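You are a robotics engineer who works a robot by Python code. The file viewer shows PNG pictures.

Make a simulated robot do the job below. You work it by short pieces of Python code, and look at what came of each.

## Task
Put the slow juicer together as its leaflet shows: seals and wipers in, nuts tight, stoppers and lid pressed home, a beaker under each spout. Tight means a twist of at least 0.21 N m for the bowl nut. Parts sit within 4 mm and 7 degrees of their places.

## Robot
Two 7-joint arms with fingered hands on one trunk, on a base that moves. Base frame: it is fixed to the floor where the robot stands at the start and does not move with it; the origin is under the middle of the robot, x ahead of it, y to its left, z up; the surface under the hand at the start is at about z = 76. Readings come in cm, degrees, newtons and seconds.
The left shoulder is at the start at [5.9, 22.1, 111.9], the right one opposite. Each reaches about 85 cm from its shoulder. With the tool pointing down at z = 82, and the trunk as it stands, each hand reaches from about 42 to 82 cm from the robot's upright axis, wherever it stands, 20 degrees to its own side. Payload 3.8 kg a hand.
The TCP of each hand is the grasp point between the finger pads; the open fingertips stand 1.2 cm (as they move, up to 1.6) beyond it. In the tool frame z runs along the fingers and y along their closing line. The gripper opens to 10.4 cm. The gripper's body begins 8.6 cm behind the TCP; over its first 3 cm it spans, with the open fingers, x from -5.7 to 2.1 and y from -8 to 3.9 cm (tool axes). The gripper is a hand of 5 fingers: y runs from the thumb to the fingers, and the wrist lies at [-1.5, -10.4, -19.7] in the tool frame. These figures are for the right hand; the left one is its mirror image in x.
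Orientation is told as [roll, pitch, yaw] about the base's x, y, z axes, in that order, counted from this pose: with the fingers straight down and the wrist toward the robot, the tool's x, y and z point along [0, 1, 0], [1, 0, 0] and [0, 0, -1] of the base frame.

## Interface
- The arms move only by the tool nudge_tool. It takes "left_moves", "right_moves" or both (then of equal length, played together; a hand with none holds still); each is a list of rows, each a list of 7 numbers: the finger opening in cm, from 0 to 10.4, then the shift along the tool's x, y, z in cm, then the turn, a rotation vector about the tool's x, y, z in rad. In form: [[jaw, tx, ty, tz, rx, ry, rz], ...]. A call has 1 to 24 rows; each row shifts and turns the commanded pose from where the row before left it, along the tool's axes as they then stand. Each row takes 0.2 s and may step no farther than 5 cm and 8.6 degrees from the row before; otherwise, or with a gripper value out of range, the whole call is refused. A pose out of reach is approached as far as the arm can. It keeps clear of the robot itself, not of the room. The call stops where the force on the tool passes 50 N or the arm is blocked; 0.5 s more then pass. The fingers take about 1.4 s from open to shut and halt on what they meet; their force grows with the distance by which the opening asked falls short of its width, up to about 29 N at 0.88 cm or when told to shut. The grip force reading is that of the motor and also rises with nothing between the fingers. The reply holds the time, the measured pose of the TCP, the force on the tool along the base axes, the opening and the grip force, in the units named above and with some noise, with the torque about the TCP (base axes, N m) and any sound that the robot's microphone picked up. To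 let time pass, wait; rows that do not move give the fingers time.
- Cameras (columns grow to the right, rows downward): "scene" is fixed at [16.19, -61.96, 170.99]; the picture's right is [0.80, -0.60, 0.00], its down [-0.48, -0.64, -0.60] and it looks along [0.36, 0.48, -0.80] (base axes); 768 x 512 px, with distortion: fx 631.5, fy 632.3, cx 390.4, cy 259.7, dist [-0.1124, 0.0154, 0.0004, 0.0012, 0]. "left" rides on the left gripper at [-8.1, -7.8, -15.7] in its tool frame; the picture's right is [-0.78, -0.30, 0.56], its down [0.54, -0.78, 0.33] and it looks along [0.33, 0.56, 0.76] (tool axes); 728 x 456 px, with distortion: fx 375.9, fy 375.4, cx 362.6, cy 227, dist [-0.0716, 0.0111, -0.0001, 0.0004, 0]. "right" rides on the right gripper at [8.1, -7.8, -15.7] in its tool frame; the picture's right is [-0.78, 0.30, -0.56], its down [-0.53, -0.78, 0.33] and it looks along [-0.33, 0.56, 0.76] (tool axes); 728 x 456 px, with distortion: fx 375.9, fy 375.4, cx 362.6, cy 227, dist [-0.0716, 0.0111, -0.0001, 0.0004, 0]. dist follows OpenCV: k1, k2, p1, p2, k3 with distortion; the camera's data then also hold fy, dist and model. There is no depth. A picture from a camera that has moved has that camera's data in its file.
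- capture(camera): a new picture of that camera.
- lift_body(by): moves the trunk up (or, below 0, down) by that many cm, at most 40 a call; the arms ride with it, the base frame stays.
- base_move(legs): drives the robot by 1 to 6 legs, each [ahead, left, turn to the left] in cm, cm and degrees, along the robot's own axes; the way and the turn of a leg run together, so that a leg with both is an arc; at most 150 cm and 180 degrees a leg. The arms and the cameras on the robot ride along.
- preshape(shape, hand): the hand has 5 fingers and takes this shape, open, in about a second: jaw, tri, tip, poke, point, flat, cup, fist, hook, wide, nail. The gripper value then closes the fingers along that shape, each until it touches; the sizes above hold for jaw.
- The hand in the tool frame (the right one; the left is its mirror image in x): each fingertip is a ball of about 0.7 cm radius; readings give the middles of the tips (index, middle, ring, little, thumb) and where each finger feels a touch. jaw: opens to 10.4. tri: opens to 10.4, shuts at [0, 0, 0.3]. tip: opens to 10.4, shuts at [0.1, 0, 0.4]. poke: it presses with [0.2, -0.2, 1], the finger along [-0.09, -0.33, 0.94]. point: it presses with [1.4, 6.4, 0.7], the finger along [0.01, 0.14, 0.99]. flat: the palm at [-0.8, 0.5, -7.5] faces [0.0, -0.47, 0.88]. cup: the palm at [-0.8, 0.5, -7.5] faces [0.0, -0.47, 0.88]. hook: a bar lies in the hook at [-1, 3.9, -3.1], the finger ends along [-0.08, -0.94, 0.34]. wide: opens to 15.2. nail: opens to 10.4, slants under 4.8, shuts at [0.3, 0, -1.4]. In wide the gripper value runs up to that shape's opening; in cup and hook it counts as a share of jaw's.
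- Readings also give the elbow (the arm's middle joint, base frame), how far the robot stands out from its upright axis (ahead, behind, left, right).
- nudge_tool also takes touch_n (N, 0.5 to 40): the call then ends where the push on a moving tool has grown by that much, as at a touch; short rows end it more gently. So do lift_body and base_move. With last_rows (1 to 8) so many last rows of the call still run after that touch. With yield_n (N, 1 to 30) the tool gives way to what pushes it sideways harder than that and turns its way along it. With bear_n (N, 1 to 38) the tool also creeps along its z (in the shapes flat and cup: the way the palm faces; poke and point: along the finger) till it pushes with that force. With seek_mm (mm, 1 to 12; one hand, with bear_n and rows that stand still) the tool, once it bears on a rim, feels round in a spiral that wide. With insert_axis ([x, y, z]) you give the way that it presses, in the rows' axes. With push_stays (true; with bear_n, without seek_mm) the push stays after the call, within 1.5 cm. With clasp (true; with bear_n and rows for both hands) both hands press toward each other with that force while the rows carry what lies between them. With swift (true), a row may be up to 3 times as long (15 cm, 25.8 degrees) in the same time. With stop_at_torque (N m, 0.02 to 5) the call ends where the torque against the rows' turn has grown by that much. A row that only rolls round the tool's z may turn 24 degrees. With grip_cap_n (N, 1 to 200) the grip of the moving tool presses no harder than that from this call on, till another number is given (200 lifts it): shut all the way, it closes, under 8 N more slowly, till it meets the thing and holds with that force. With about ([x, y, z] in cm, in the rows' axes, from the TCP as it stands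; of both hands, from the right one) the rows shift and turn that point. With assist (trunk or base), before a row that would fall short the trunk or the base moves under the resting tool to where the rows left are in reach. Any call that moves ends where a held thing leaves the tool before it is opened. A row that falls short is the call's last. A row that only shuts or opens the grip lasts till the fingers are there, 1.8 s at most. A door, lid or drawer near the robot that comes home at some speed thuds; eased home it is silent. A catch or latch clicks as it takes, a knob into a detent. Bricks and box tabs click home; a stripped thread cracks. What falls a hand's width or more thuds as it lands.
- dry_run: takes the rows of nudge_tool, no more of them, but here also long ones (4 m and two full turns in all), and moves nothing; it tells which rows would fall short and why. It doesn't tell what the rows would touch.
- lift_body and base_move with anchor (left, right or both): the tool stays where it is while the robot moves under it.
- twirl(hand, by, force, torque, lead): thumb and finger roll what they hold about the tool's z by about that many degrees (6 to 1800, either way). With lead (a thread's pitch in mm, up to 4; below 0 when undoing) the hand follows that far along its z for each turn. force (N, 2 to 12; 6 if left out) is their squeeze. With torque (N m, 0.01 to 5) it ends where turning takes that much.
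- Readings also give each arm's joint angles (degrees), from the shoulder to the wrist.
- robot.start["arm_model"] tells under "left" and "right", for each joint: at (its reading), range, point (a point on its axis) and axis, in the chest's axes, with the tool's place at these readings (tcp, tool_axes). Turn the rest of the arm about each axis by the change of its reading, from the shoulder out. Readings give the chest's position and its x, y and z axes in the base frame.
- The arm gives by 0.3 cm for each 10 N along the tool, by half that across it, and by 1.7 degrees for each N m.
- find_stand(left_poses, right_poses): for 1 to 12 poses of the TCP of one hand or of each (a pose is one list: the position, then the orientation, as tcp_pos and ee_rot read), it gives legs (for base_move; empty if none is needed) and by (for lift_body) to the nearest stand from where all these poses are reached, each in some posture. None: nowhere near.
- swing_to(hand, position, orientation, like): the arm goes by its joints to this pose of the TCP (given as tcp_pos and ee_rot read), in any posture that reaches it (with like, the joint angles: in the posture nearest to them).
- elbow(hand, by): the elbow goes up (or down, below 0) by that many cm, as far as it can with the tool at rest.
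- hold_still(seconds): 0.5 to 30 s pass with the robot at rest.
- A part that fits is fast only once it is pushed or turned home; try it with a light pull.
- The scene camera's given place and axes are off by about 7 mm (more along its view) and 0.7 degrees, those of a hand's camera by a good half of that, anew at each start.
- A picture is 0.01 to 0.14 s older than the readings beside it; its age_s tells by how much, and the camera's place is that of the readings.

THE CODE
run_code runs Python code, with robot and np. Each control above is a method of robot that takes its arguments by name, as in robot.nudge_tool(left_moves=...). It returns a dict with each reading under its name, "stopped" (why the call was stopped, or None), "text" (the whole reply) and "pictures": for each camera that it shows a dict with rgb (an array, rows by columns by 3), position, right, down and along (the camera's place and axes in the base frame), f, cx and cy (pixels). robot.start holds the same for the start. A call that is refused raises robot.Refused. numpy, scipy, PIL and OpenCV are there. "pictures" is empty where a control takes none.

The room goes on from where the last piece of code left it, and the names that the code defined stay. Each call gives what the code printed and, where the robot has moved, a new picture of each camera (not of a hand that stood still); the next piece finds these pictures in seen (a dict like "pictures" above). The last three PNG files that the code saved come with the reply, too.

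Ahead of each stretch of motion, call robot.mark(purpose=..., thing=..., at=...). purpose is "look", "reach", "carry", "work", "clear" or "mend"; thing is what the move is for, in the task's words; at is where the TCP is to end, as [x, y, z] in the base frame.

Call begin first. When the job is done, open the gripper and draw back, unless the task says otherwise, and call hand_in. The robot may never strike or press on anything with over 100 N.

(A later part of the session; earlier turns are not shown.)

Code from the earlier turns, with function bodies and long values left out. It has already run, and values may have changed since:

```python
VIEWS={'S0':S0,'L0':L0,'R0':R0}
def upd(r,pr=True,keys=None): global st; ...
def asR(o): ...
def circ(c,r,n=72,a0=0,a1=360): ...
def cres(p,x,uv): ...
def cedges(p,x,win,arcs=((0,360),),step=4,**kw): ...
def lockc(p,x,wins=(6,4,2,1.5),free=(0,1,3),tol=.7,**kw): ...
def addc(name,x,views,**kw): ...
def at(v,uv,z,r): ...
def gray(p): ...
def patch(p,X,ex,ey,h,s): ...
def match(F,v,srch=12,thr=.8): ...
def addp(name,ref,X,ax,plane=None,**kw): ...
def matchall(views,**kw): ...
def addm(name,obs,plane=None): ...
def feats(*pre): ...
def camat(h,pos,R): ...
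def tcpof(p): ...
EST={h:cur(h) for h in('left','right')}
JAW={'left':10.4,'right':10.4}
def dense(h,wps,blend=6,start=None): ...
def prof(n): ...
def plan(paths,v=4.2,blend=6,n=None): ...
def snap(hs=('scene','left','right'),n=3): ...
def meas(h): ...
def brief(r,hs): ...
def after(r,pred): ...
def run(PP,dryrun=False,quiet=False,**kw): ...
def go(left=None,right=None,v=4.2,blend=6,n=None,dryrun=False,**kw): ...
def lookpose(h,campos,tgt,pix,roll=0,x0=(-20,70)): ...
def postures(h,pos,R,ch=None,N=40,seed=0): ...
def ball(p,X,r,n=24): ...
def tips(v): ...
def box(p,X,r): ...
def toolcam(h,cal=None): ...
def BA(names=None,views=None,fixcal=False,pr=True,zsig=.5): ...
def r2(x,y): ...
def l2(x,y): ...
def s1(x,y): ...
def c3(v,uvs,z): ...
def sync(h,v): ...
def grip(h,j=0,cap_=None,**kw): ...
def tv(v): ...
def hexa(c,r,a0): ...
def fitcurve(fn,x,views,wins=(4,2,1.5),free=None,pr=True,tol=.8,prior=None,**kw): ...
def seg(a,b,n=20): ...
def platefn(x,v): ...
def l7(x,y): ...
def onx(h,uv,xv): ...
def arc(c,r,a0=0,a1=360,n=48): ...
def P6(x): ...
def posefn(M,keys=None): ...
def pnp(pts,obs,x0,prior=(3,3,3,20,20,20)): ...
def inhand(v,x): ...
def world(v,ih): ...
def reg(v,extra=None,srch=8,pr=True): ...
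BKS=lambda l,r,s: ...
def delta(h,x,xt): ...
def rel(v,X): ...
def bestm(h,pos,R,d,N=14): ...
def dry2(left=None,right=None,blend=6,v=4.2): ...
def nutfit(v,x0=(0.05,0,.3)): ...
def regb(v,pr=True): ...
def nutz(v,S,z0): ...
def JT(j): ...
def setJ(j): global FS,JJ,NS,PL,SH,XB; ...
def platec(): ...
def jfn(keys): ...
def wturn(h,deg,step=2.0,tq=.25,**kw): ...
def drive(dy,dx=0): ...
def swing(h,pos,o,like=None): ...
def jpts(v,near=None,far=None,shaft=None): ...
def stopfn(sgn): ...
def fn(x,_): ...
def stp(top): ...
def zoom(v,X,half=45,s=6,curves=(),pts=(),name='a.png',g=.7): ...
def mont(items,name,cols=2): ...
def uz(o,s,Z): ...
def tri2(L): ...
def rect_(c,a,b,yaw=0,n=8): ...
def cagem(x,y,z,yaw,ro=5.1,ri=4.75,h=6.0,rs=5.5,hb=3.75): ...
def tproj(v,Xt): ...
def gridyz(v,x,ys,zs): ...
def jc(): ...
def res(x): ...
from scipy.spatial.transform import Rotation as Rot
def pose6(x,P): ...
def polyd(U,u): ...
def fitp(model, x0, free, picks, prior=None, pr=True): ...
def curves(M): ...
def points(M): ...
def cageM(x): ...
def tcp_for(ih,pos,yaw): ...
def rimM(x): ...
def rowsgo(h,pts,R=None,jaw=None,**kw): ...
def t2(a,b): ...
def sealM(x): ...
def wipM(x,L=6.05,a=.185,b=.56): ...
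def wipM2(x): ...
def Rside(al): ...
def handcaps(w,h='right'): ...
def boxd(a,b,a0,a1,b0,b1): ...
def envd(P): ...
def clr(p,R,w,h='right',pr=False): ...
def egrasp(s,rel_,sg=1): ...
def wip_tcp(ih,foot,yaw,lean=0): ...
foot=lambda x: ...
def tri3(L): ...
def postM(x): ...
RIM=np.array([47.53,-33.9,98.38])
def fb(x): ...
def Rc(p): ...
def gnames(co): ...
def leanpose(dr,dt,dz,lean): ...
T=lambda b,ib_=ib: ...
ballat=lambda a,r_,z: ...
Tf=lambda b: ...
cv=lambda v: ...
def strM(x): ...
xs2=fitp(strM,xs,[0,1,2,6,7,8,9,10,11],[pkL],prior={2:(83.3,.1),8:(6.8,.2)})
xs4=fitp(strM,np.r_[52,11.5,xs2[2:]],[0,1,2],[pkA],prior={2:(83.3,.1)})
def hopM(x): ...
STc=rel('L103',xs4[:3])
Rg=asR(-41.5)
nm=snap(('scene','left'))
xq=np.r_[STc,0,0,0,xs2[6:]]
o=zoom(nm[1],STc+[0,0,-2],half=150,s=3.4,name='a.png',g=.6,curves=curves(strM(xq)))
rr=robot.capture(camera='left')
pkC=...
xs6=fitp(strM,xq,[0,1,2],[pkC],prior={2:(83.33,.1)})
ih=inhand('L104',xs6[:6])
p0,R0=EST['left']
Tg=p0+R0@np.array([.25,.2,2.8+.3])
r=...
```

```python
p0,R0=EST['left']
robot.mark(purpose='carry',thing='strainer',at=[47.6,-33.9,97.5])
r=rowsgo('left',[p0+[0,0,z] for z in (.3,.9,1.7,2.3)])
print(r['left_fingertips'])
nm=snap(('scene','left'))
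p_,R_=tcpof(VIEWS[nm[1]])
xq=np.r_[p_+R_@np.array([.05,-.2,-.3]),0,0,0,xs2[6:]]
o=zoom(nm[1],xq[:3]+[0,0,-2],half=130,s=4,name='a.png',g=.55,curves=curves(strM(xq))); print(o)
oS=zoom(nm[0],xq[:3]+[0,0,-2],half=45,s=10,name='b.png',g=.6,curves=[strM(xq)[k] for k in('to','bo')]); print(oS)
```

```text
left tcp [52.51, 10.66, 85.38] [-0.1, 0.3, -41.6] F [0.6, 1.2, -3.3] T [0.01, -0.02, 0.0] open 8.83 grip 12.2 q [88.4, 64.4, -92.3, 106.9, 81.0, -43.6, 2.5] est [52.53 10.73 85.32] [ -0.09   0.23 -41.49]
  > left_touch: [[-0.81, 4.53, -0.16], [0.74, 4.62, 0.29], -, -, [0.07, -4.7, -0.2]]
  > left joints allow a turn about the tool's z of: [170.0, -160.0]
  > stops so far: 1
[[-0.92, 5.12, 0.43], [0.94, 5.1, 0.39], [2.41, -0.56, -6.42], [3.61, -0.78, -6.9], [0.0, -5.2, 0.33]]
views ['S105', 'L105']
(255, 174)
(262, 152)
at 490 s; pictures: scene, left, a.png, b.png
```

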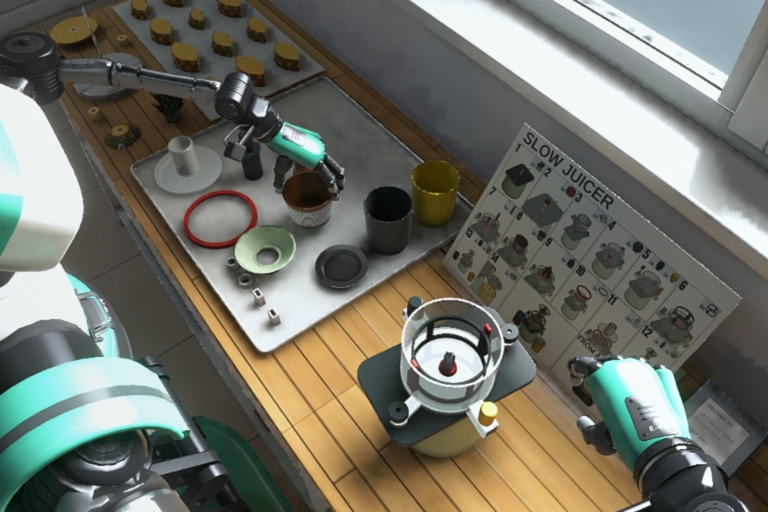

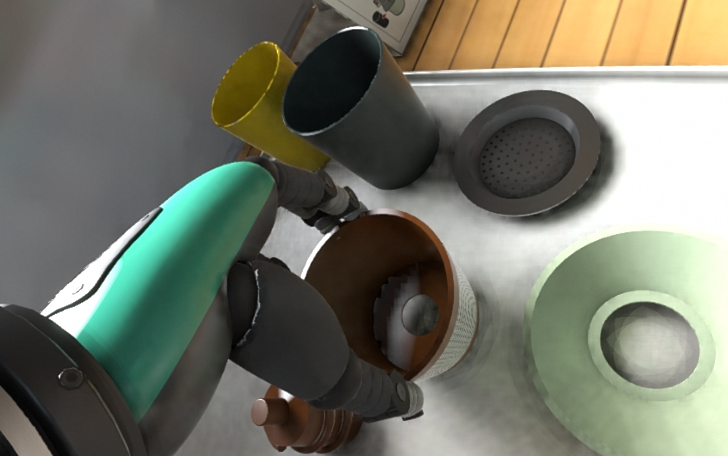

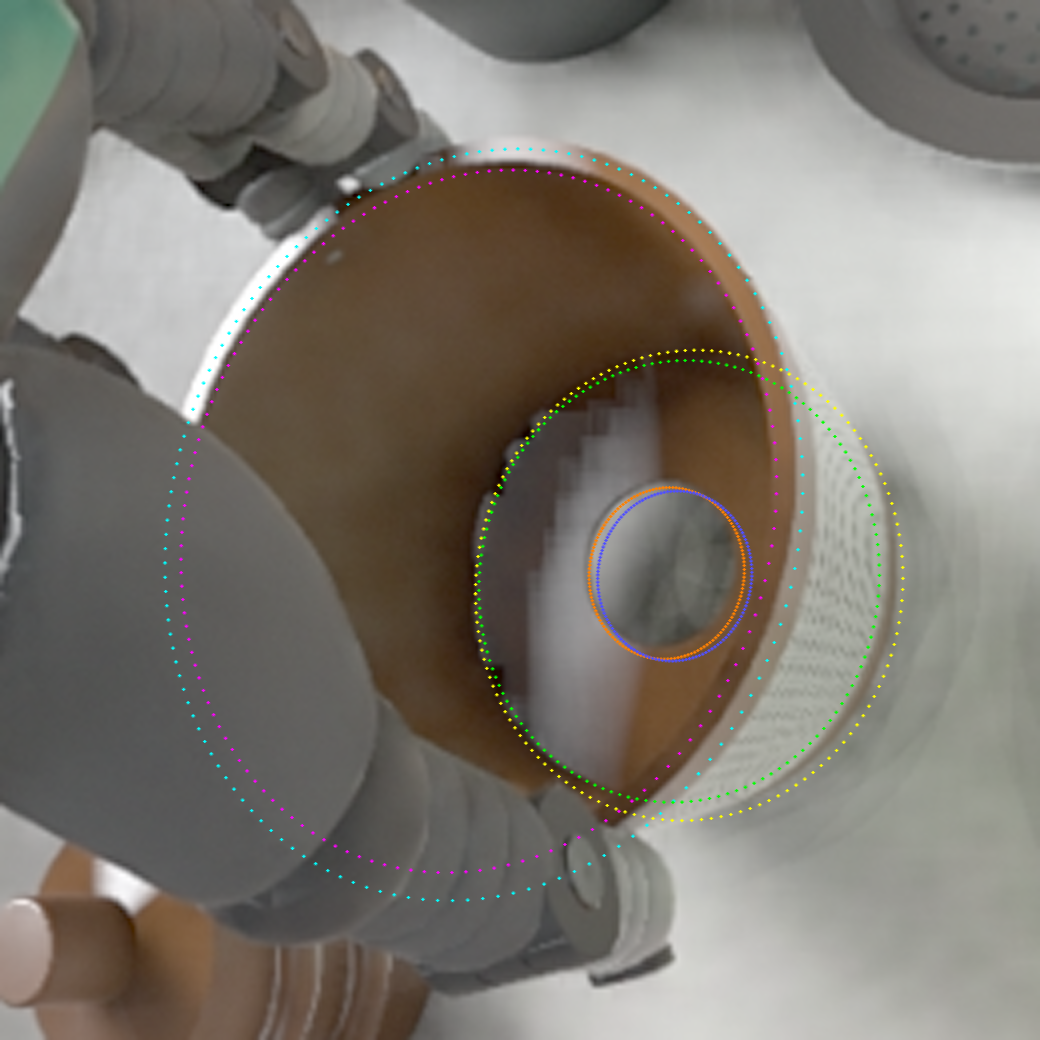

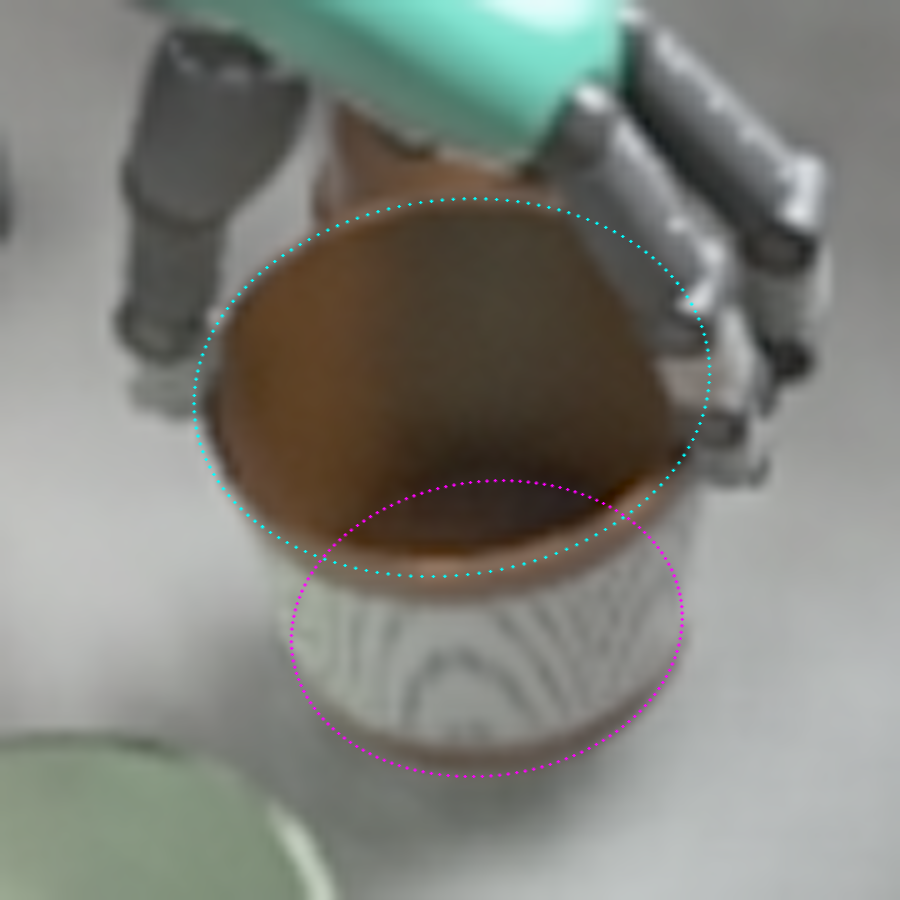

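```python
pkD=('L105',o,4,dict(to=[(184,412),(230,300),(300,225),(520,138),(620,162),(720,250),(782,370),(796,470),(770,620),(700,750),(625,820)],ti=[(203,420),(250,305),(320,232),(515,162),(610,180),(700,265),(760,385),(768,480),(745,610),(680,730)],
   hole=[(665,648),(738,565)],holeb=[(668,481),(592,565)]))
xs7=fitp(strM,xq,[0,1,2,3,4],[pkD,('S105',oS,10,dict(bo=[(470,770),(380,755),(580,745),(660,680)],ti=[(430,553),(330,535),(560,528)]))])
IHs=inhand('L105',xs7[:6]); print(IHs[0],Rot.from_matrix(IHs[1]).as_euler('xyz',degrees=True))
p0,R0=EST['left']
Rp=asR(-50); Tp=np.r_[47.55,-33.86,106.2]-Rp@IHs[0]
wp=[(p0+[0,-.5,9],-41.5),(np.array([50,-12,105]),-46),(Tp+[0,4,1.2],-50),(Tp,-50)]
dry2(left=wp,blend=5)
r=go(left=wp,blend=5,v=3.6)
nm=snap()
for v in nm[1:]: reg(v)
xq=np.r_[world(nm[1],IHs),xs2[6:]]; print(xq[:6])
Mq=strM(xq)
o=zoom(nm[1],xq[:3]+[0,0,-5],half=130,s=4,name='a.png',g=.55,curves=curves(Mq)); print(o)
oR=zoom(nm[2],xq[:3]+[0,0,-6],half=110,s=4.5,name='b.png',g=.6,curves=[Mq[k] for k in('to','bo')]+[circ(RIM,6.6)]); print(oR)
```

```text
fit [52.62 10.73 85.56 -0.34 -0.05  0.    4.71  4.4   6.74  3.47  3.73  1.35  0.3 ] rms 0.66 max 2.12
[ 0.05 -0.09 -0.44] [179.6    0.33  48.62]
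16 ['every row is in reach']
left tcp [47.44, -33.72, 105.82] [0.2, 0.0, -49.8] F [0.3, 0.4, -2.6] T [0.03, 0.0, 0.0] open 8.9 grip 12.3 q [112.8, -8.4, -85.1, 69.7, 82.7, -65.5, 32.5] est [ 47.54 -33.89 105.75] [  0.09  -0.   -49.92]
  > left_touch: [[-0.81, 4.58, -0.15], [0.84, 4.55, 0.26], -, -, [0.07, -4.71, -0.23]]
  > left joints allow a turn about the tool's z of: [60.0, -50.0]
  > stops so far: 1
views ['S106', 'L106', 'R106']
L106 n 11 med 0.2 [ 0.04 -0.07 -0.07 -0.01  0.   -0.03]
R106 n 33 med 0.15 [ 0.    0.02  0.02 -0.1   0.04  0.1 ]
[ 47.45 -33.77 106.12  -0.2   -0.52  -8.35]
(279, 181)
(99, 76)
at 494 s; pictures: scene, left, a.png, b.png
```

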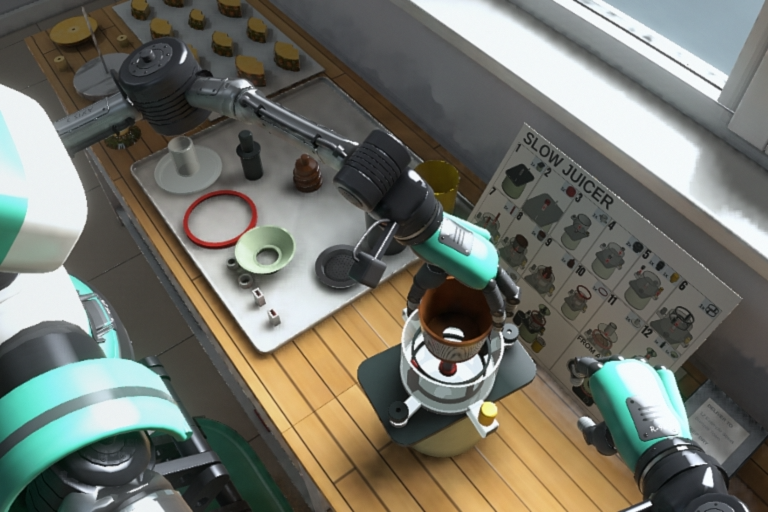

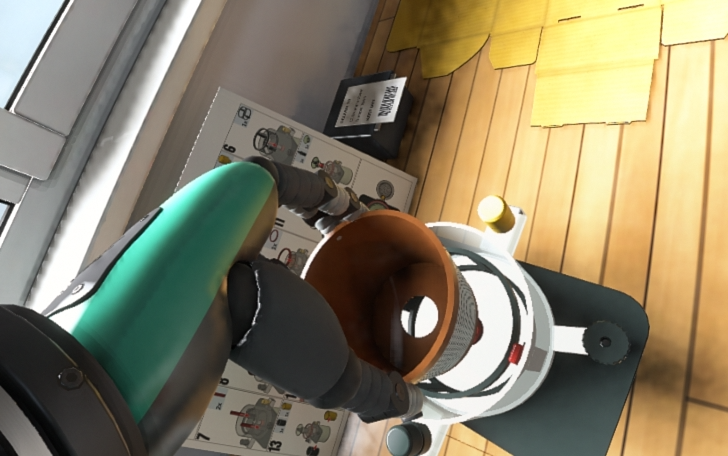

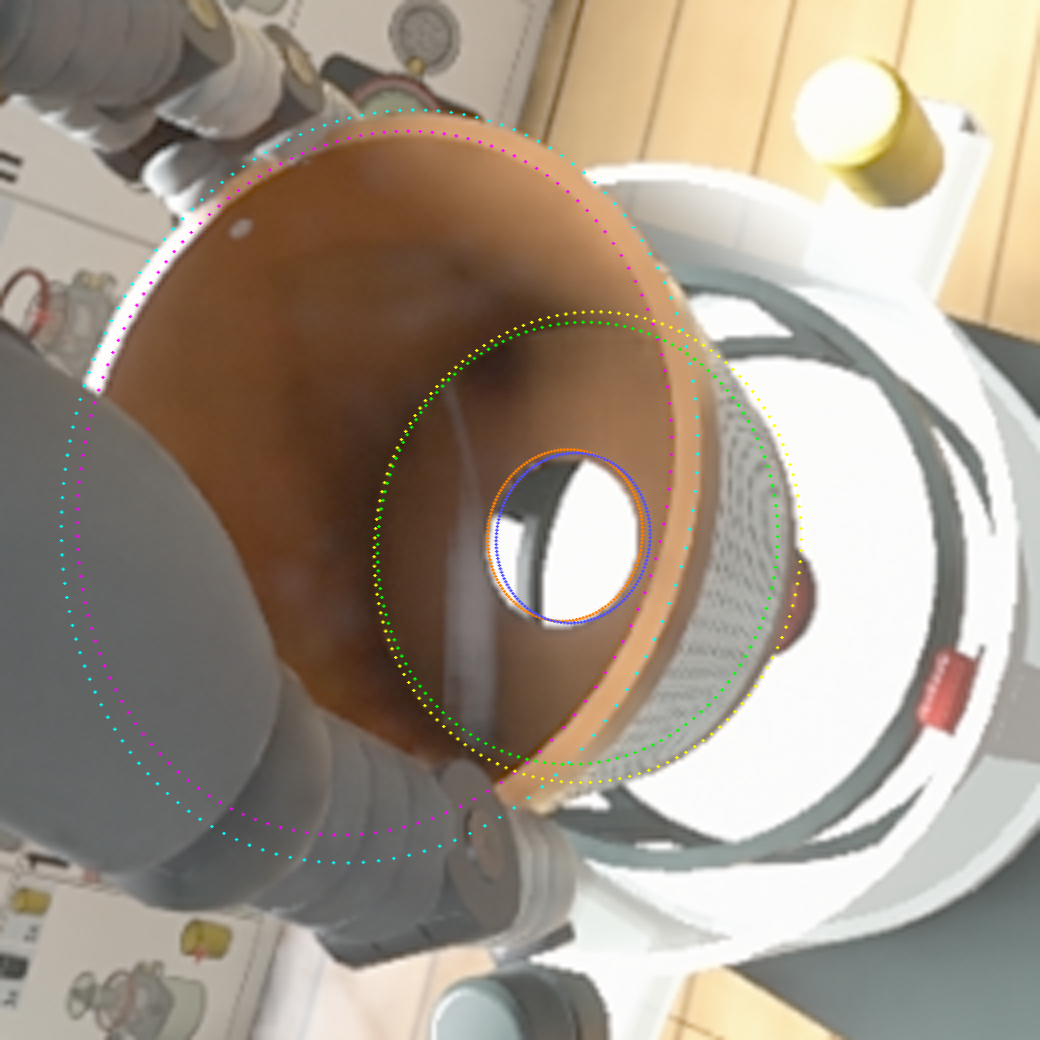

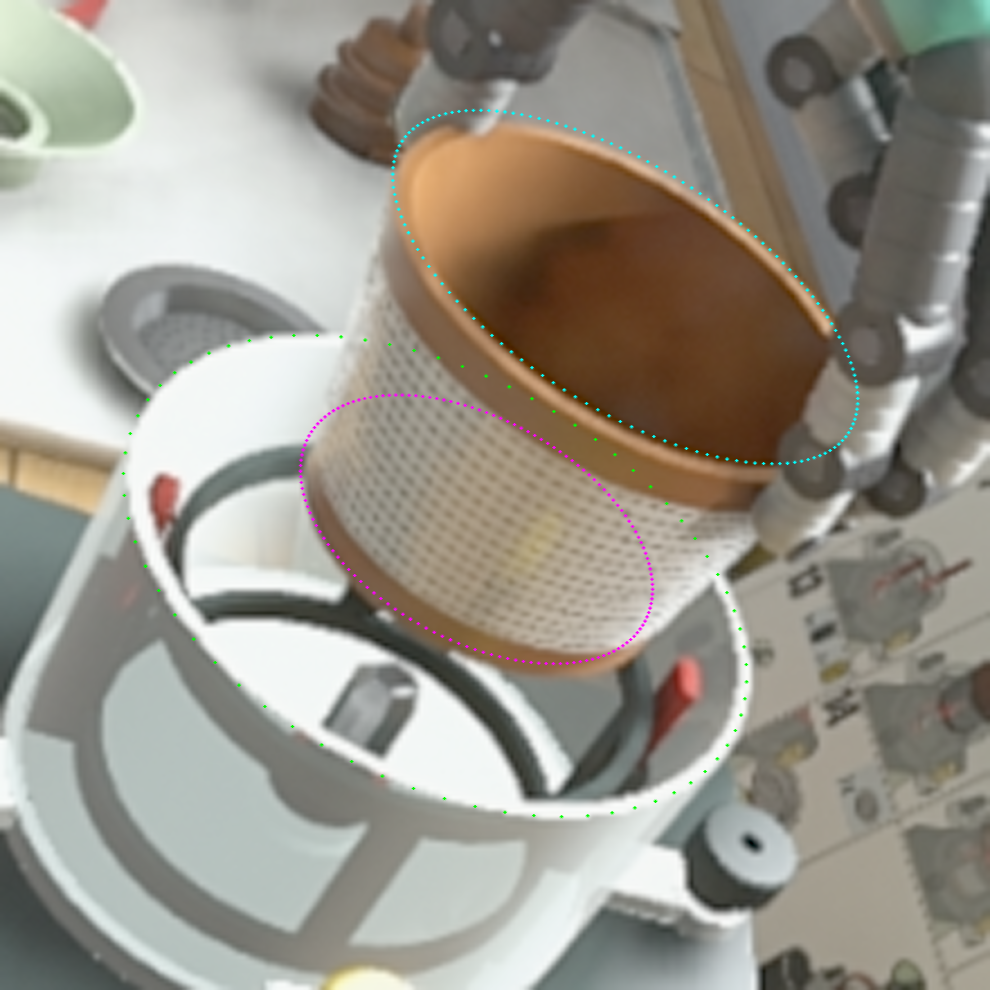

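```python
pkE=[('L106',o,4,dict(to=[(84,380),(130,280),(200,200),(420,113),(520,135),(610,205),(680,330),(700,440),(680,580),(620,700),(545,785)],ti=[(103,392),(150,280),(220,205),(415,137),(510,157),(600,232),(660,340),(673,450),(650,580),(590,700)],
   hole=[(560,628),(640,540)],holeb=[(570,455),(492,545)])),
   ('R106',oR,4.5,dict(to=[(393,190),(420,135),(560,130),(680,185),(790,280)],ti=[(412,205),(450,290),(540,375),(640,440),(750,470),(560,143),(680,198)],bo=[(305,490),(350,575),(450,645),(560,675),(620,660)]))]
xs8=fitp(strM,xq,[0,1,2,3,4,8],pkE,prior={8:(6.75,.1)})
IHs=inhand('L106',xs8[:6]); print(IHs[0])
botc=pose6(xs8,[0,0,-xs8[8]]); print('bottom',botc,'top',xs8[:3])
SH=np.array([47.55,-33.85,0])
p0,R0=EST['left']
d=np.r_[(SH-(botc*.7+xs8[:3]*.3))[:2],0]; print(d)
Tz=lambda top: p0+d+[0,0,top-xs8[2]]
r=rowsgo('left',[Tz(z) for z in (105.3,103.8,102.3,101.2,100.4,99.9)],touch_n=3)
nm=snap()
for v in nm[1:]: reg(v)
xq=np.r_[world(nm[1],IHs),xs8[6:]]; print(xq[:6])
Mq=strM(xq)
o=zoom(nm[1],xq[:3]+[0,0,-3],half=140,s=3.8,name='a.png',g=.55,curves=[Mq['to'],Mq['hole'],circ(np.r_[SH[:2],91.15],1.3)],pts=[[47.55,-33.83,94.47]]); print(o)
oR=zoom(nm[2],xq[:3]+[0,0,-3],half=95,s=5,name='b.png',g=.6,curves=[Mq[k] for k in('to','bo')]+[circ(RIM,6.6)]); print(oR)
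```

```text
fit [ 47.55 -33.78 105.94   0.28  -1.54  -8.35   4.71   4.4    6.83   3.47   3.73   1.35   0.3 ] rms 0.74 max 2.32
[ 0.11 -0.02 -0.26]
bottom [ 47.74 -33.77  99.11] top [ 47.55 -33.78 105.94]
[-0.13 -0.08  0.  ]
left tcp [47.38, -33.91, 99.79] [0.2, -0.1, -49.8] F [0.2, -0.1, -3.2] T [0.01, 0.0, -0.01] open 8.83 grip 12.6 q [107.6, -7.6, -90.1, 73.0, 77.7, -60.2, 36.2] est [ 47.43 -33.95  99.71] [  0.16  -0.04 -49.86]
  > left_touch: [[-0.83, 4.58, -0.22], [0.8, 4.65, 0.31], -, -, [0.1, -4.68, -0.06]]
  > left joints allow a turn about the tool's z of: [60.0, -50.0]
  > stops so far: 1
views ['S107', 'L107', 'R107']
L107 n 11 med 0.07 [ 0.12 -0.03  0.03  0.07  0.09 -0.07]
R107 n 30 med 0.15 [ 0.    0.02 -0.01 -0.09  0.04  0.09]
[ 47.51 -33.91  99.83   0.19  -1.64  -8.31]
(253, 165)
(100, 116)
at 497 s; pictures: scene, left, a.png, b.png
```

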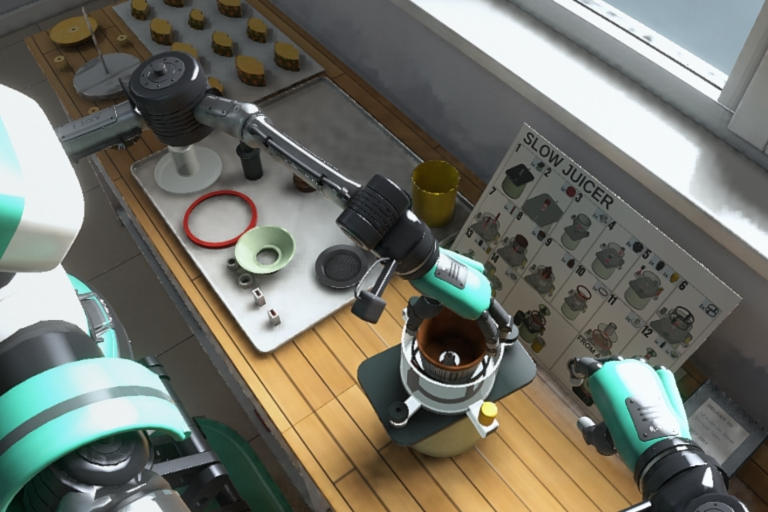

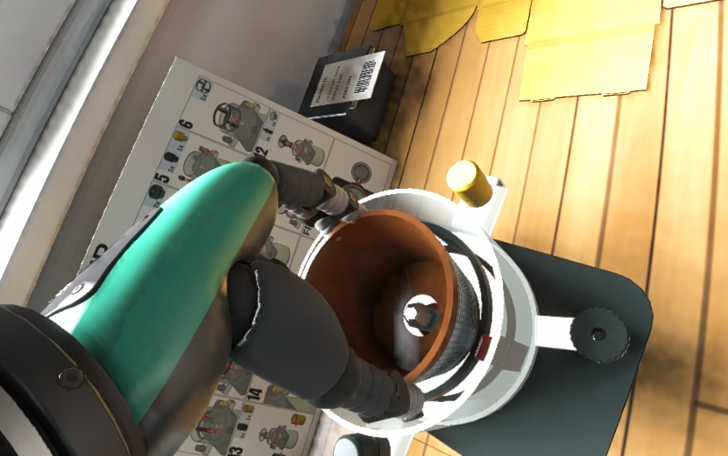

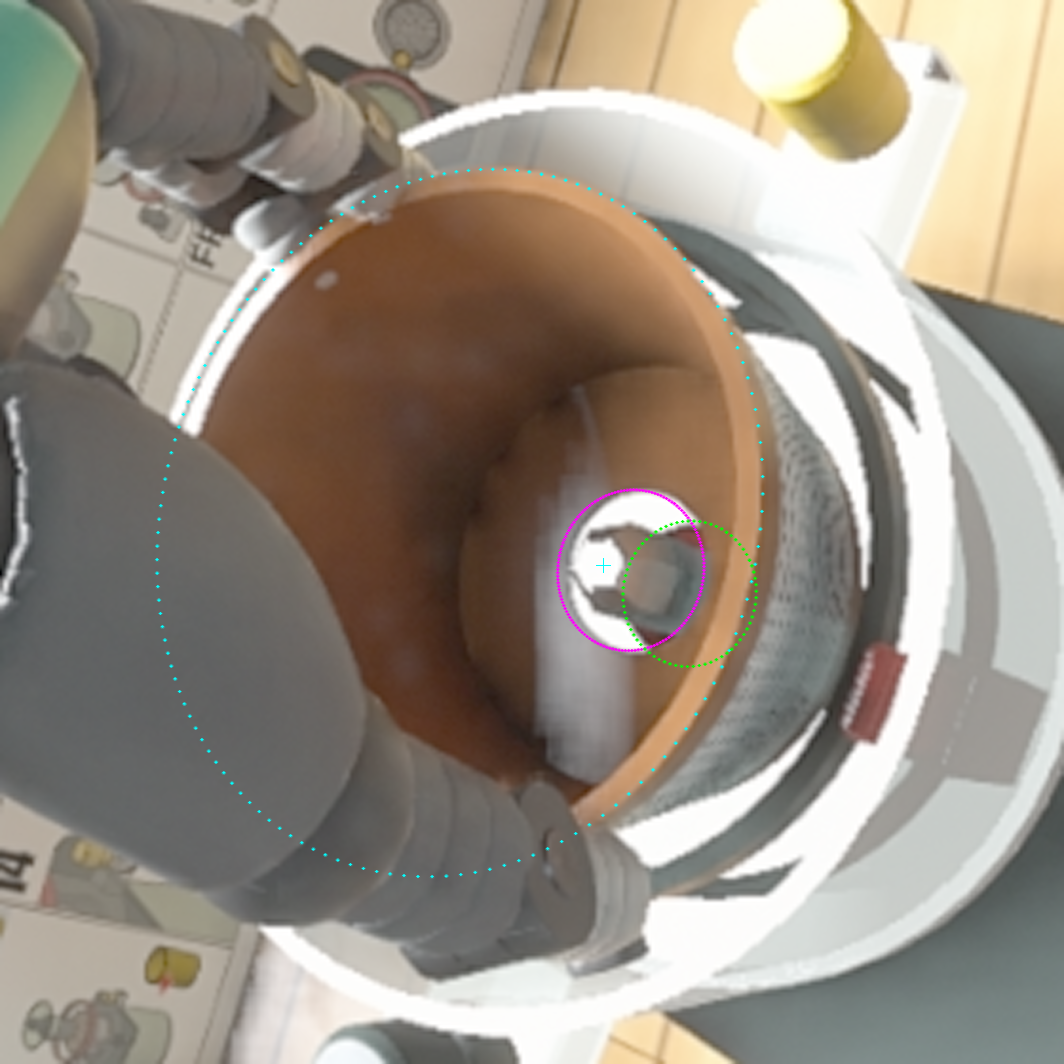

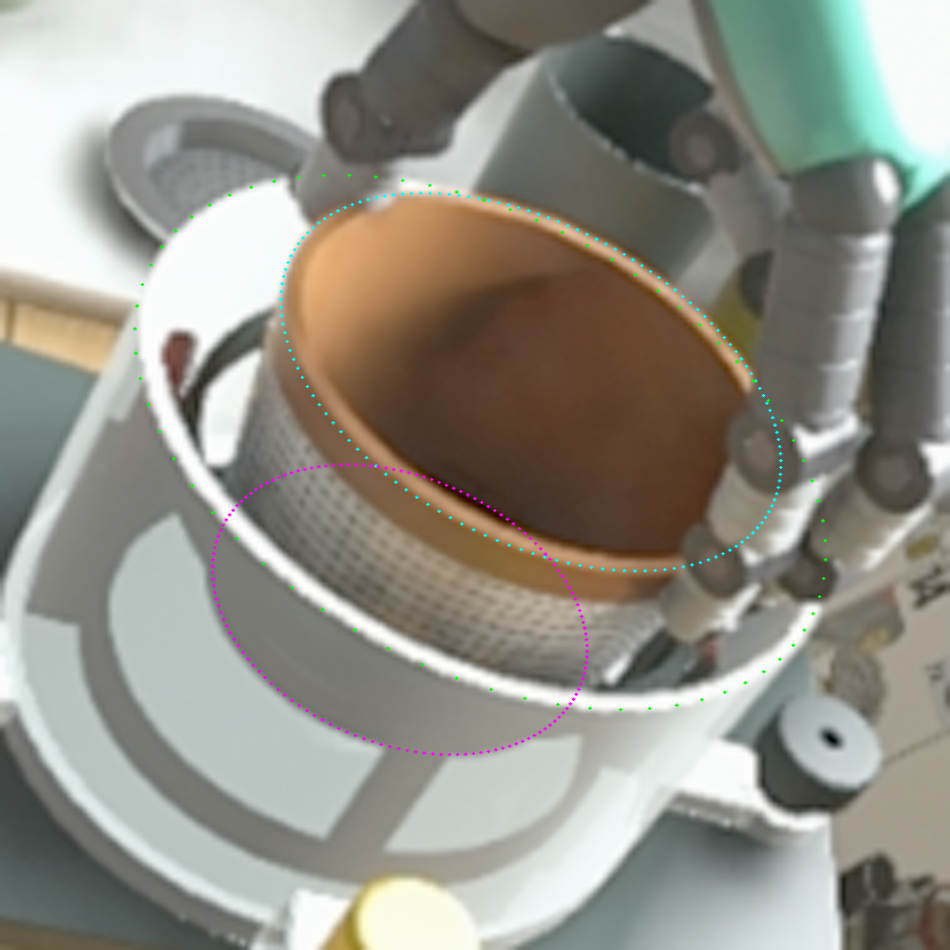

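```python
p0,R0=EST['left']
d=np.array([-.03,.06,0]); Tz=lambda top: p0+d+[0,0,top-xq[2]]
r=rowsgo('left',[Tz(z) for z in (99.4,98.9,98.5,98.2,98.0,97.8,97.6,97.45,97.3)],touch_n=3)
print(r['left_fingertips'])
nm=snap()
for v in nm[1:]: reg(v)
xq=np.r_[world(nm[1],IHs),xs8[6:]]; print(xq[:6],pose6(xq,[0,0,-6.8]))
Mq=strM(xq)
o=zoom(nm[1],xq[:3]+[0,0,-6],half=50,s=9,name='a.png',g=.55,curves=[Mq['hole'],circ(np.r_[SH[:2],91.15],1.3)],pts=[[47.55,-33.83,94.47]]); print(o)
oR=zoom(nm[2],xq[:3]+[0,0,-3],half=95,s=5,name='b.png',g=.6,curves=[Mq[k] for k in('to','bo')]+[circ(RIM,6.6)]); print(oR)
```

```text
left tcp [47.22, -33.92, 97.91] [0.3, -0.2, -49.8] F [-0.4, -0.1, -1.6] T [-0.01, 0.04, 0.01] open 8.61 grip 12.1 q [105.9, -7.2, -91.3, 74.1, 75.7, -58.9, 37.5] est [ 47.28 -33.91  97.87] [  0.3   -0.22 -49.72]
  > left_touch: [[-0.99, 4.52, 0.35], [0.9, 4.68, 0.36], -, -, [-0.12, -4.59, 0.19]]
  > left joints allow a turn about the tool's z of: [60.0, -50.0]
  > stops so far: 1
  > stopped in row 7 (left hand): the force on the tool changed by as much as was asked; the commanded pose now lies on the row's line, as far along as the tool got
[[-0.87, 4.66, 0.47], [0.93, 4.74, 0.32], [2.46, -0.41, -6.56], [3.67, -0.56, -7.01], [-0.14, -4.73, 0.45]]
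views ['S108', 'L108', 'R108']
L108 n 12 med 0.09 [ 0.03 -0.02  0.03 -0.01  0.04  0.02]
R108 n 32 med 0.16 [-0.02 -0.05  0.03 -0.03  0.02  0.05]
[ 47.39 -33.86  98.09   0.16  -1.68  -8.29] [ 47.59 -33.87  91.29]
(366, 263)
(92, 127)
at 499 s; pictures: scene, left, a.png, b.png
```

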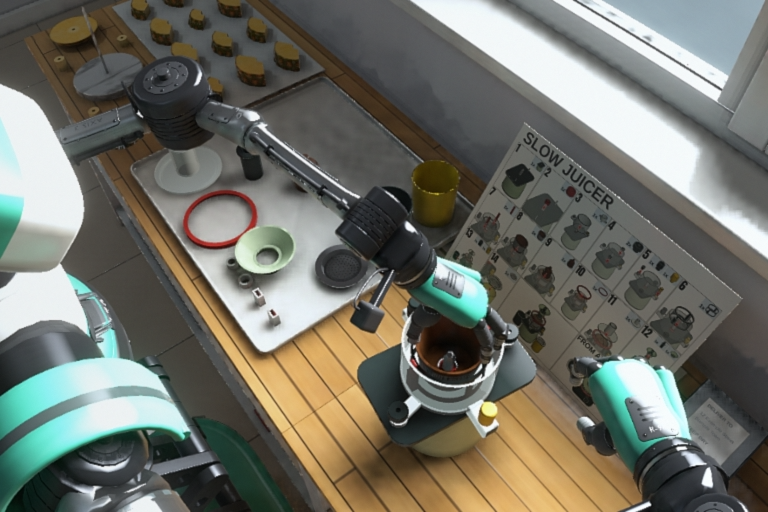

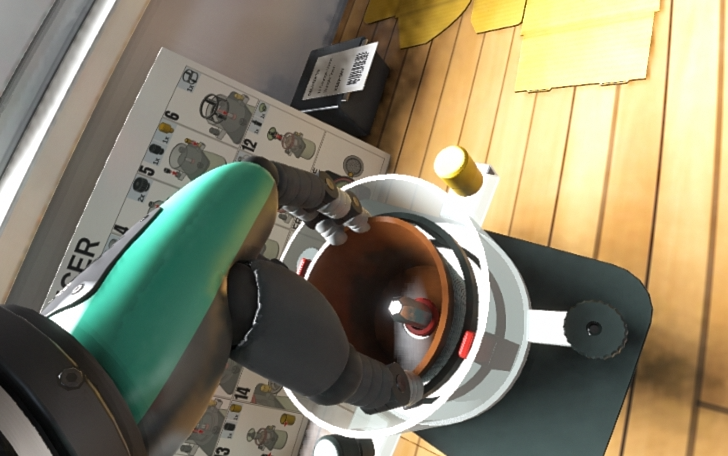

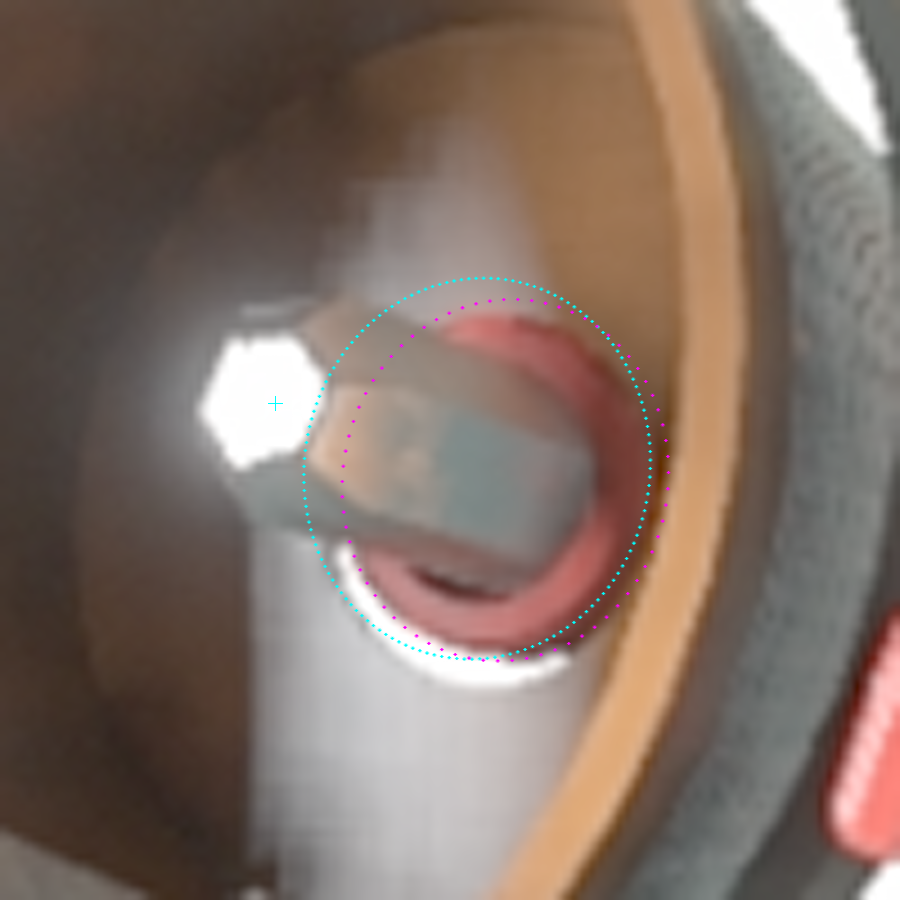

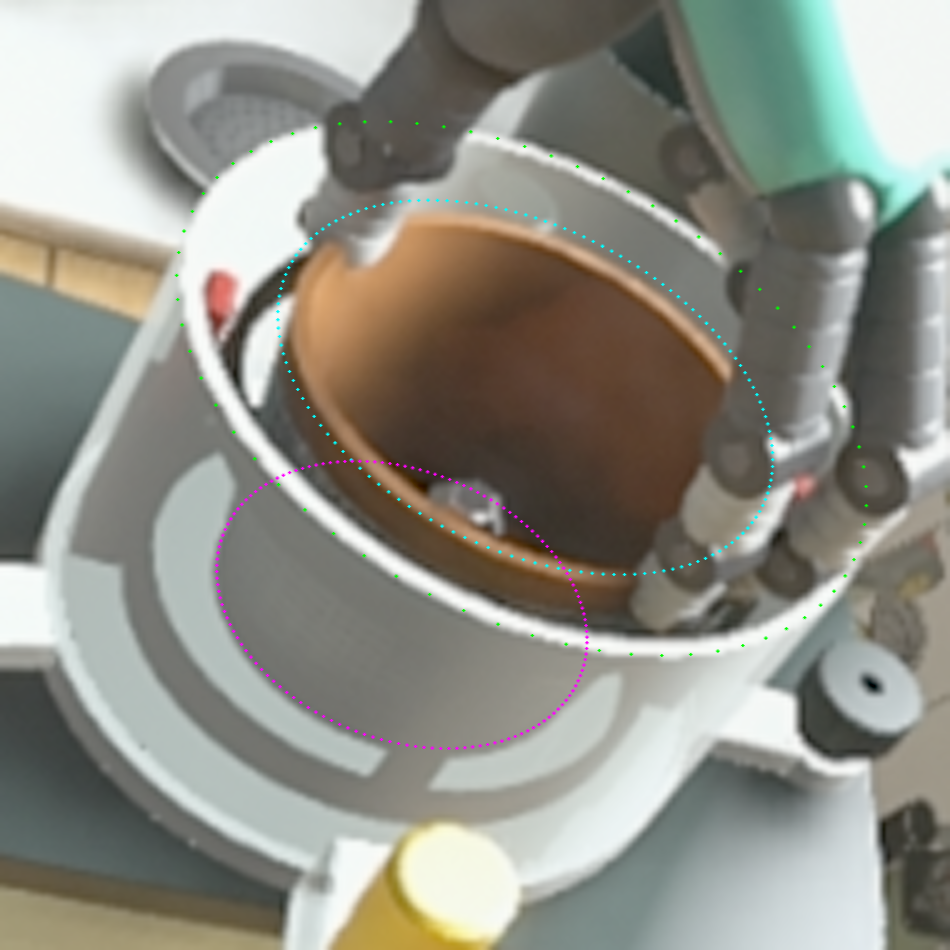

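```python
o2_=zoom('L108',xq[:3]+[0,0,-3],half=130,s=4,name='a.png',g=.55); print(o2_)
oS=zoom('S108',xq[:3]+[0,0,-3],half=55,s=9,name='b.png',g=.55); print(oS)
```

```text
(263, 175)
(393, 298)
at 499 s; pictures: a.png, b.png
```

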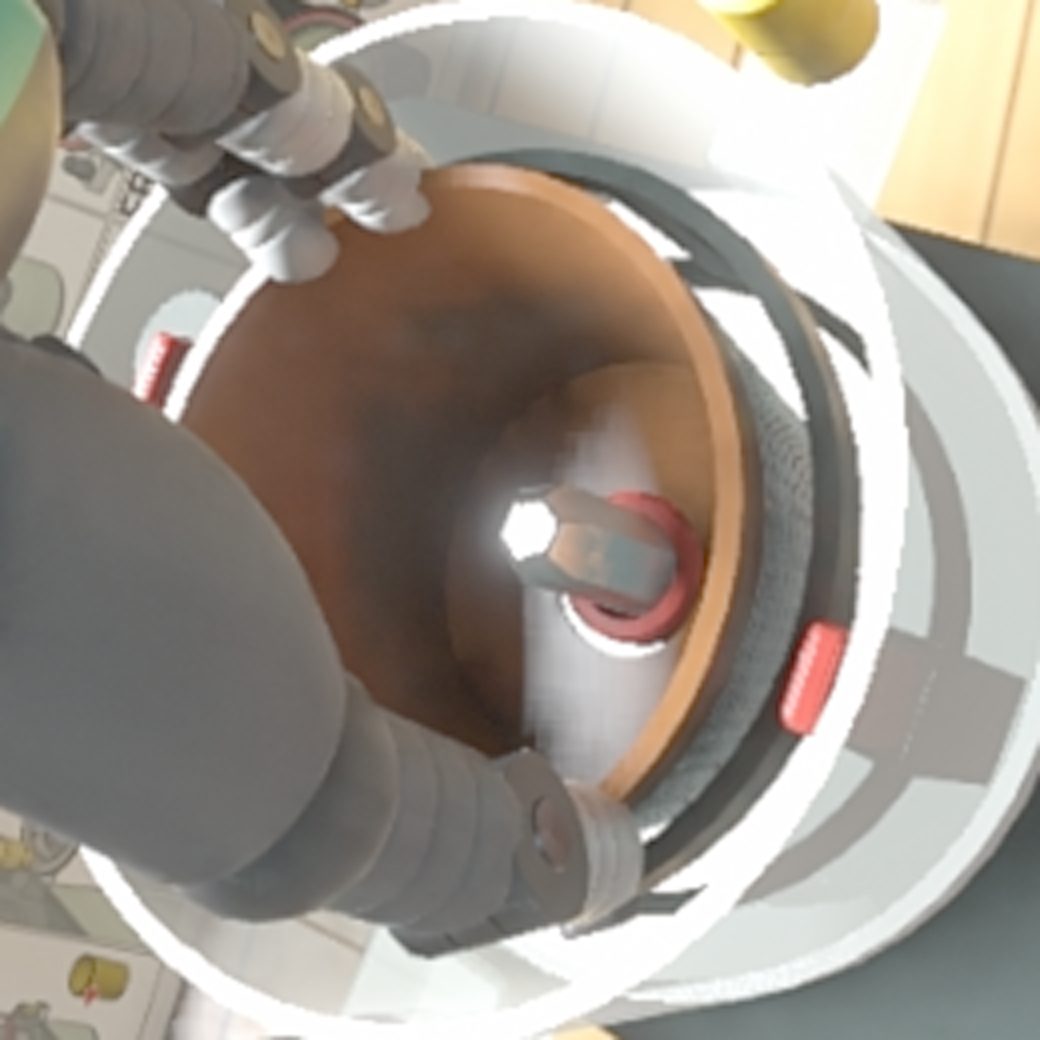

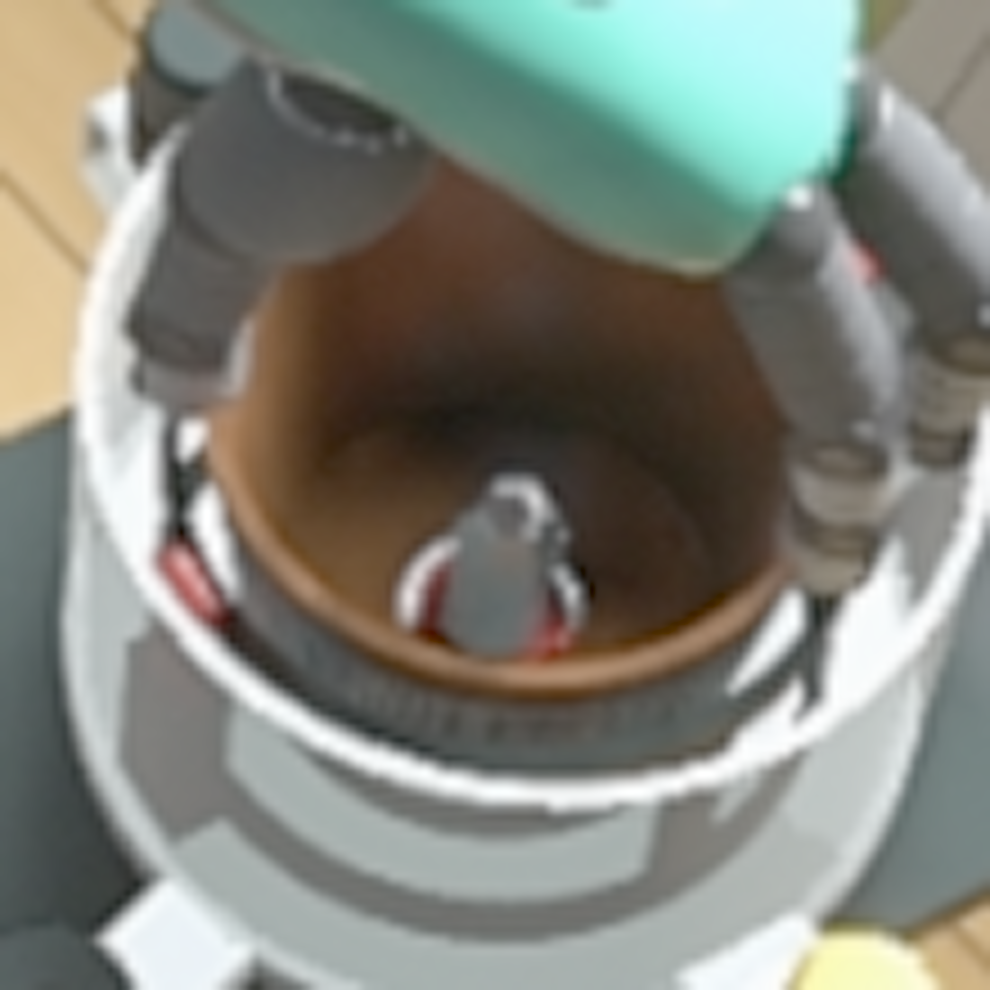

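```python
pkF=[('L108',o2_,4,dict(to=[(165,410),(205,330),(480,165),(580,190),(670,265),(725,370),(745,490),(725,620),(680,725),(630,790)],ti=[(183,420),(230,325),(480,192),(570,213),(650,282),(700,380),(714,490),(700,615),(655,715),(610,775)],
     bi=[(620,362),(540,390),(455,540),(445,620)])),
   ('L108',o,9,dict(hole=[(480,689),(400,665),(560,675)],holeb=[(338,560),(500,316)])),
   ('R108',oR,5,dict(to=[(420,209),(520,220),(630,275),(710,350),(288,330)],ti=[(303,330),(350,420),(440,495),(540,550),(630,567),(520,232),(630,290)])),
   ('S108',oS,9,dict(ti=[(255,490),(350,595),(480,655),(600,660),(720,615),(780,555)],hole=[(397,600),(586,605)],holeb=[(440,540)]))]
xs9=fitp(strM,xq,[0,1,2,3,4],pkF)
print(pose6(xs9,[0,0,-6.8]))
Mq=strM(xs9)
zoom('L108',xq[:3]+[0,0,-3],half=130,s=4,name='a.png',g=.55,curves=curves(Mq))
zoom('R108',xq[:3]+[0,0,-3],half=95,s=5,name='b.png',g=.6,curves=[Mq[k] for k in('to','ti','bo')])
zoom('S108',xq[:3]+[0,0,-3],half=55,s=9,name='c.png',g=.55,curves=curves(Mq))
```

```text
fit [ 47.66 -33.57  97.67  -1.01   0.07  -8.29   4.71   4.4    6.83   3.47   3.73   1.35   0.3 ] rms 0.81 max 2.46
[ 47.64 -33.69  90.87]
at 499 s; pictures: a.png, b.png, c.png
```

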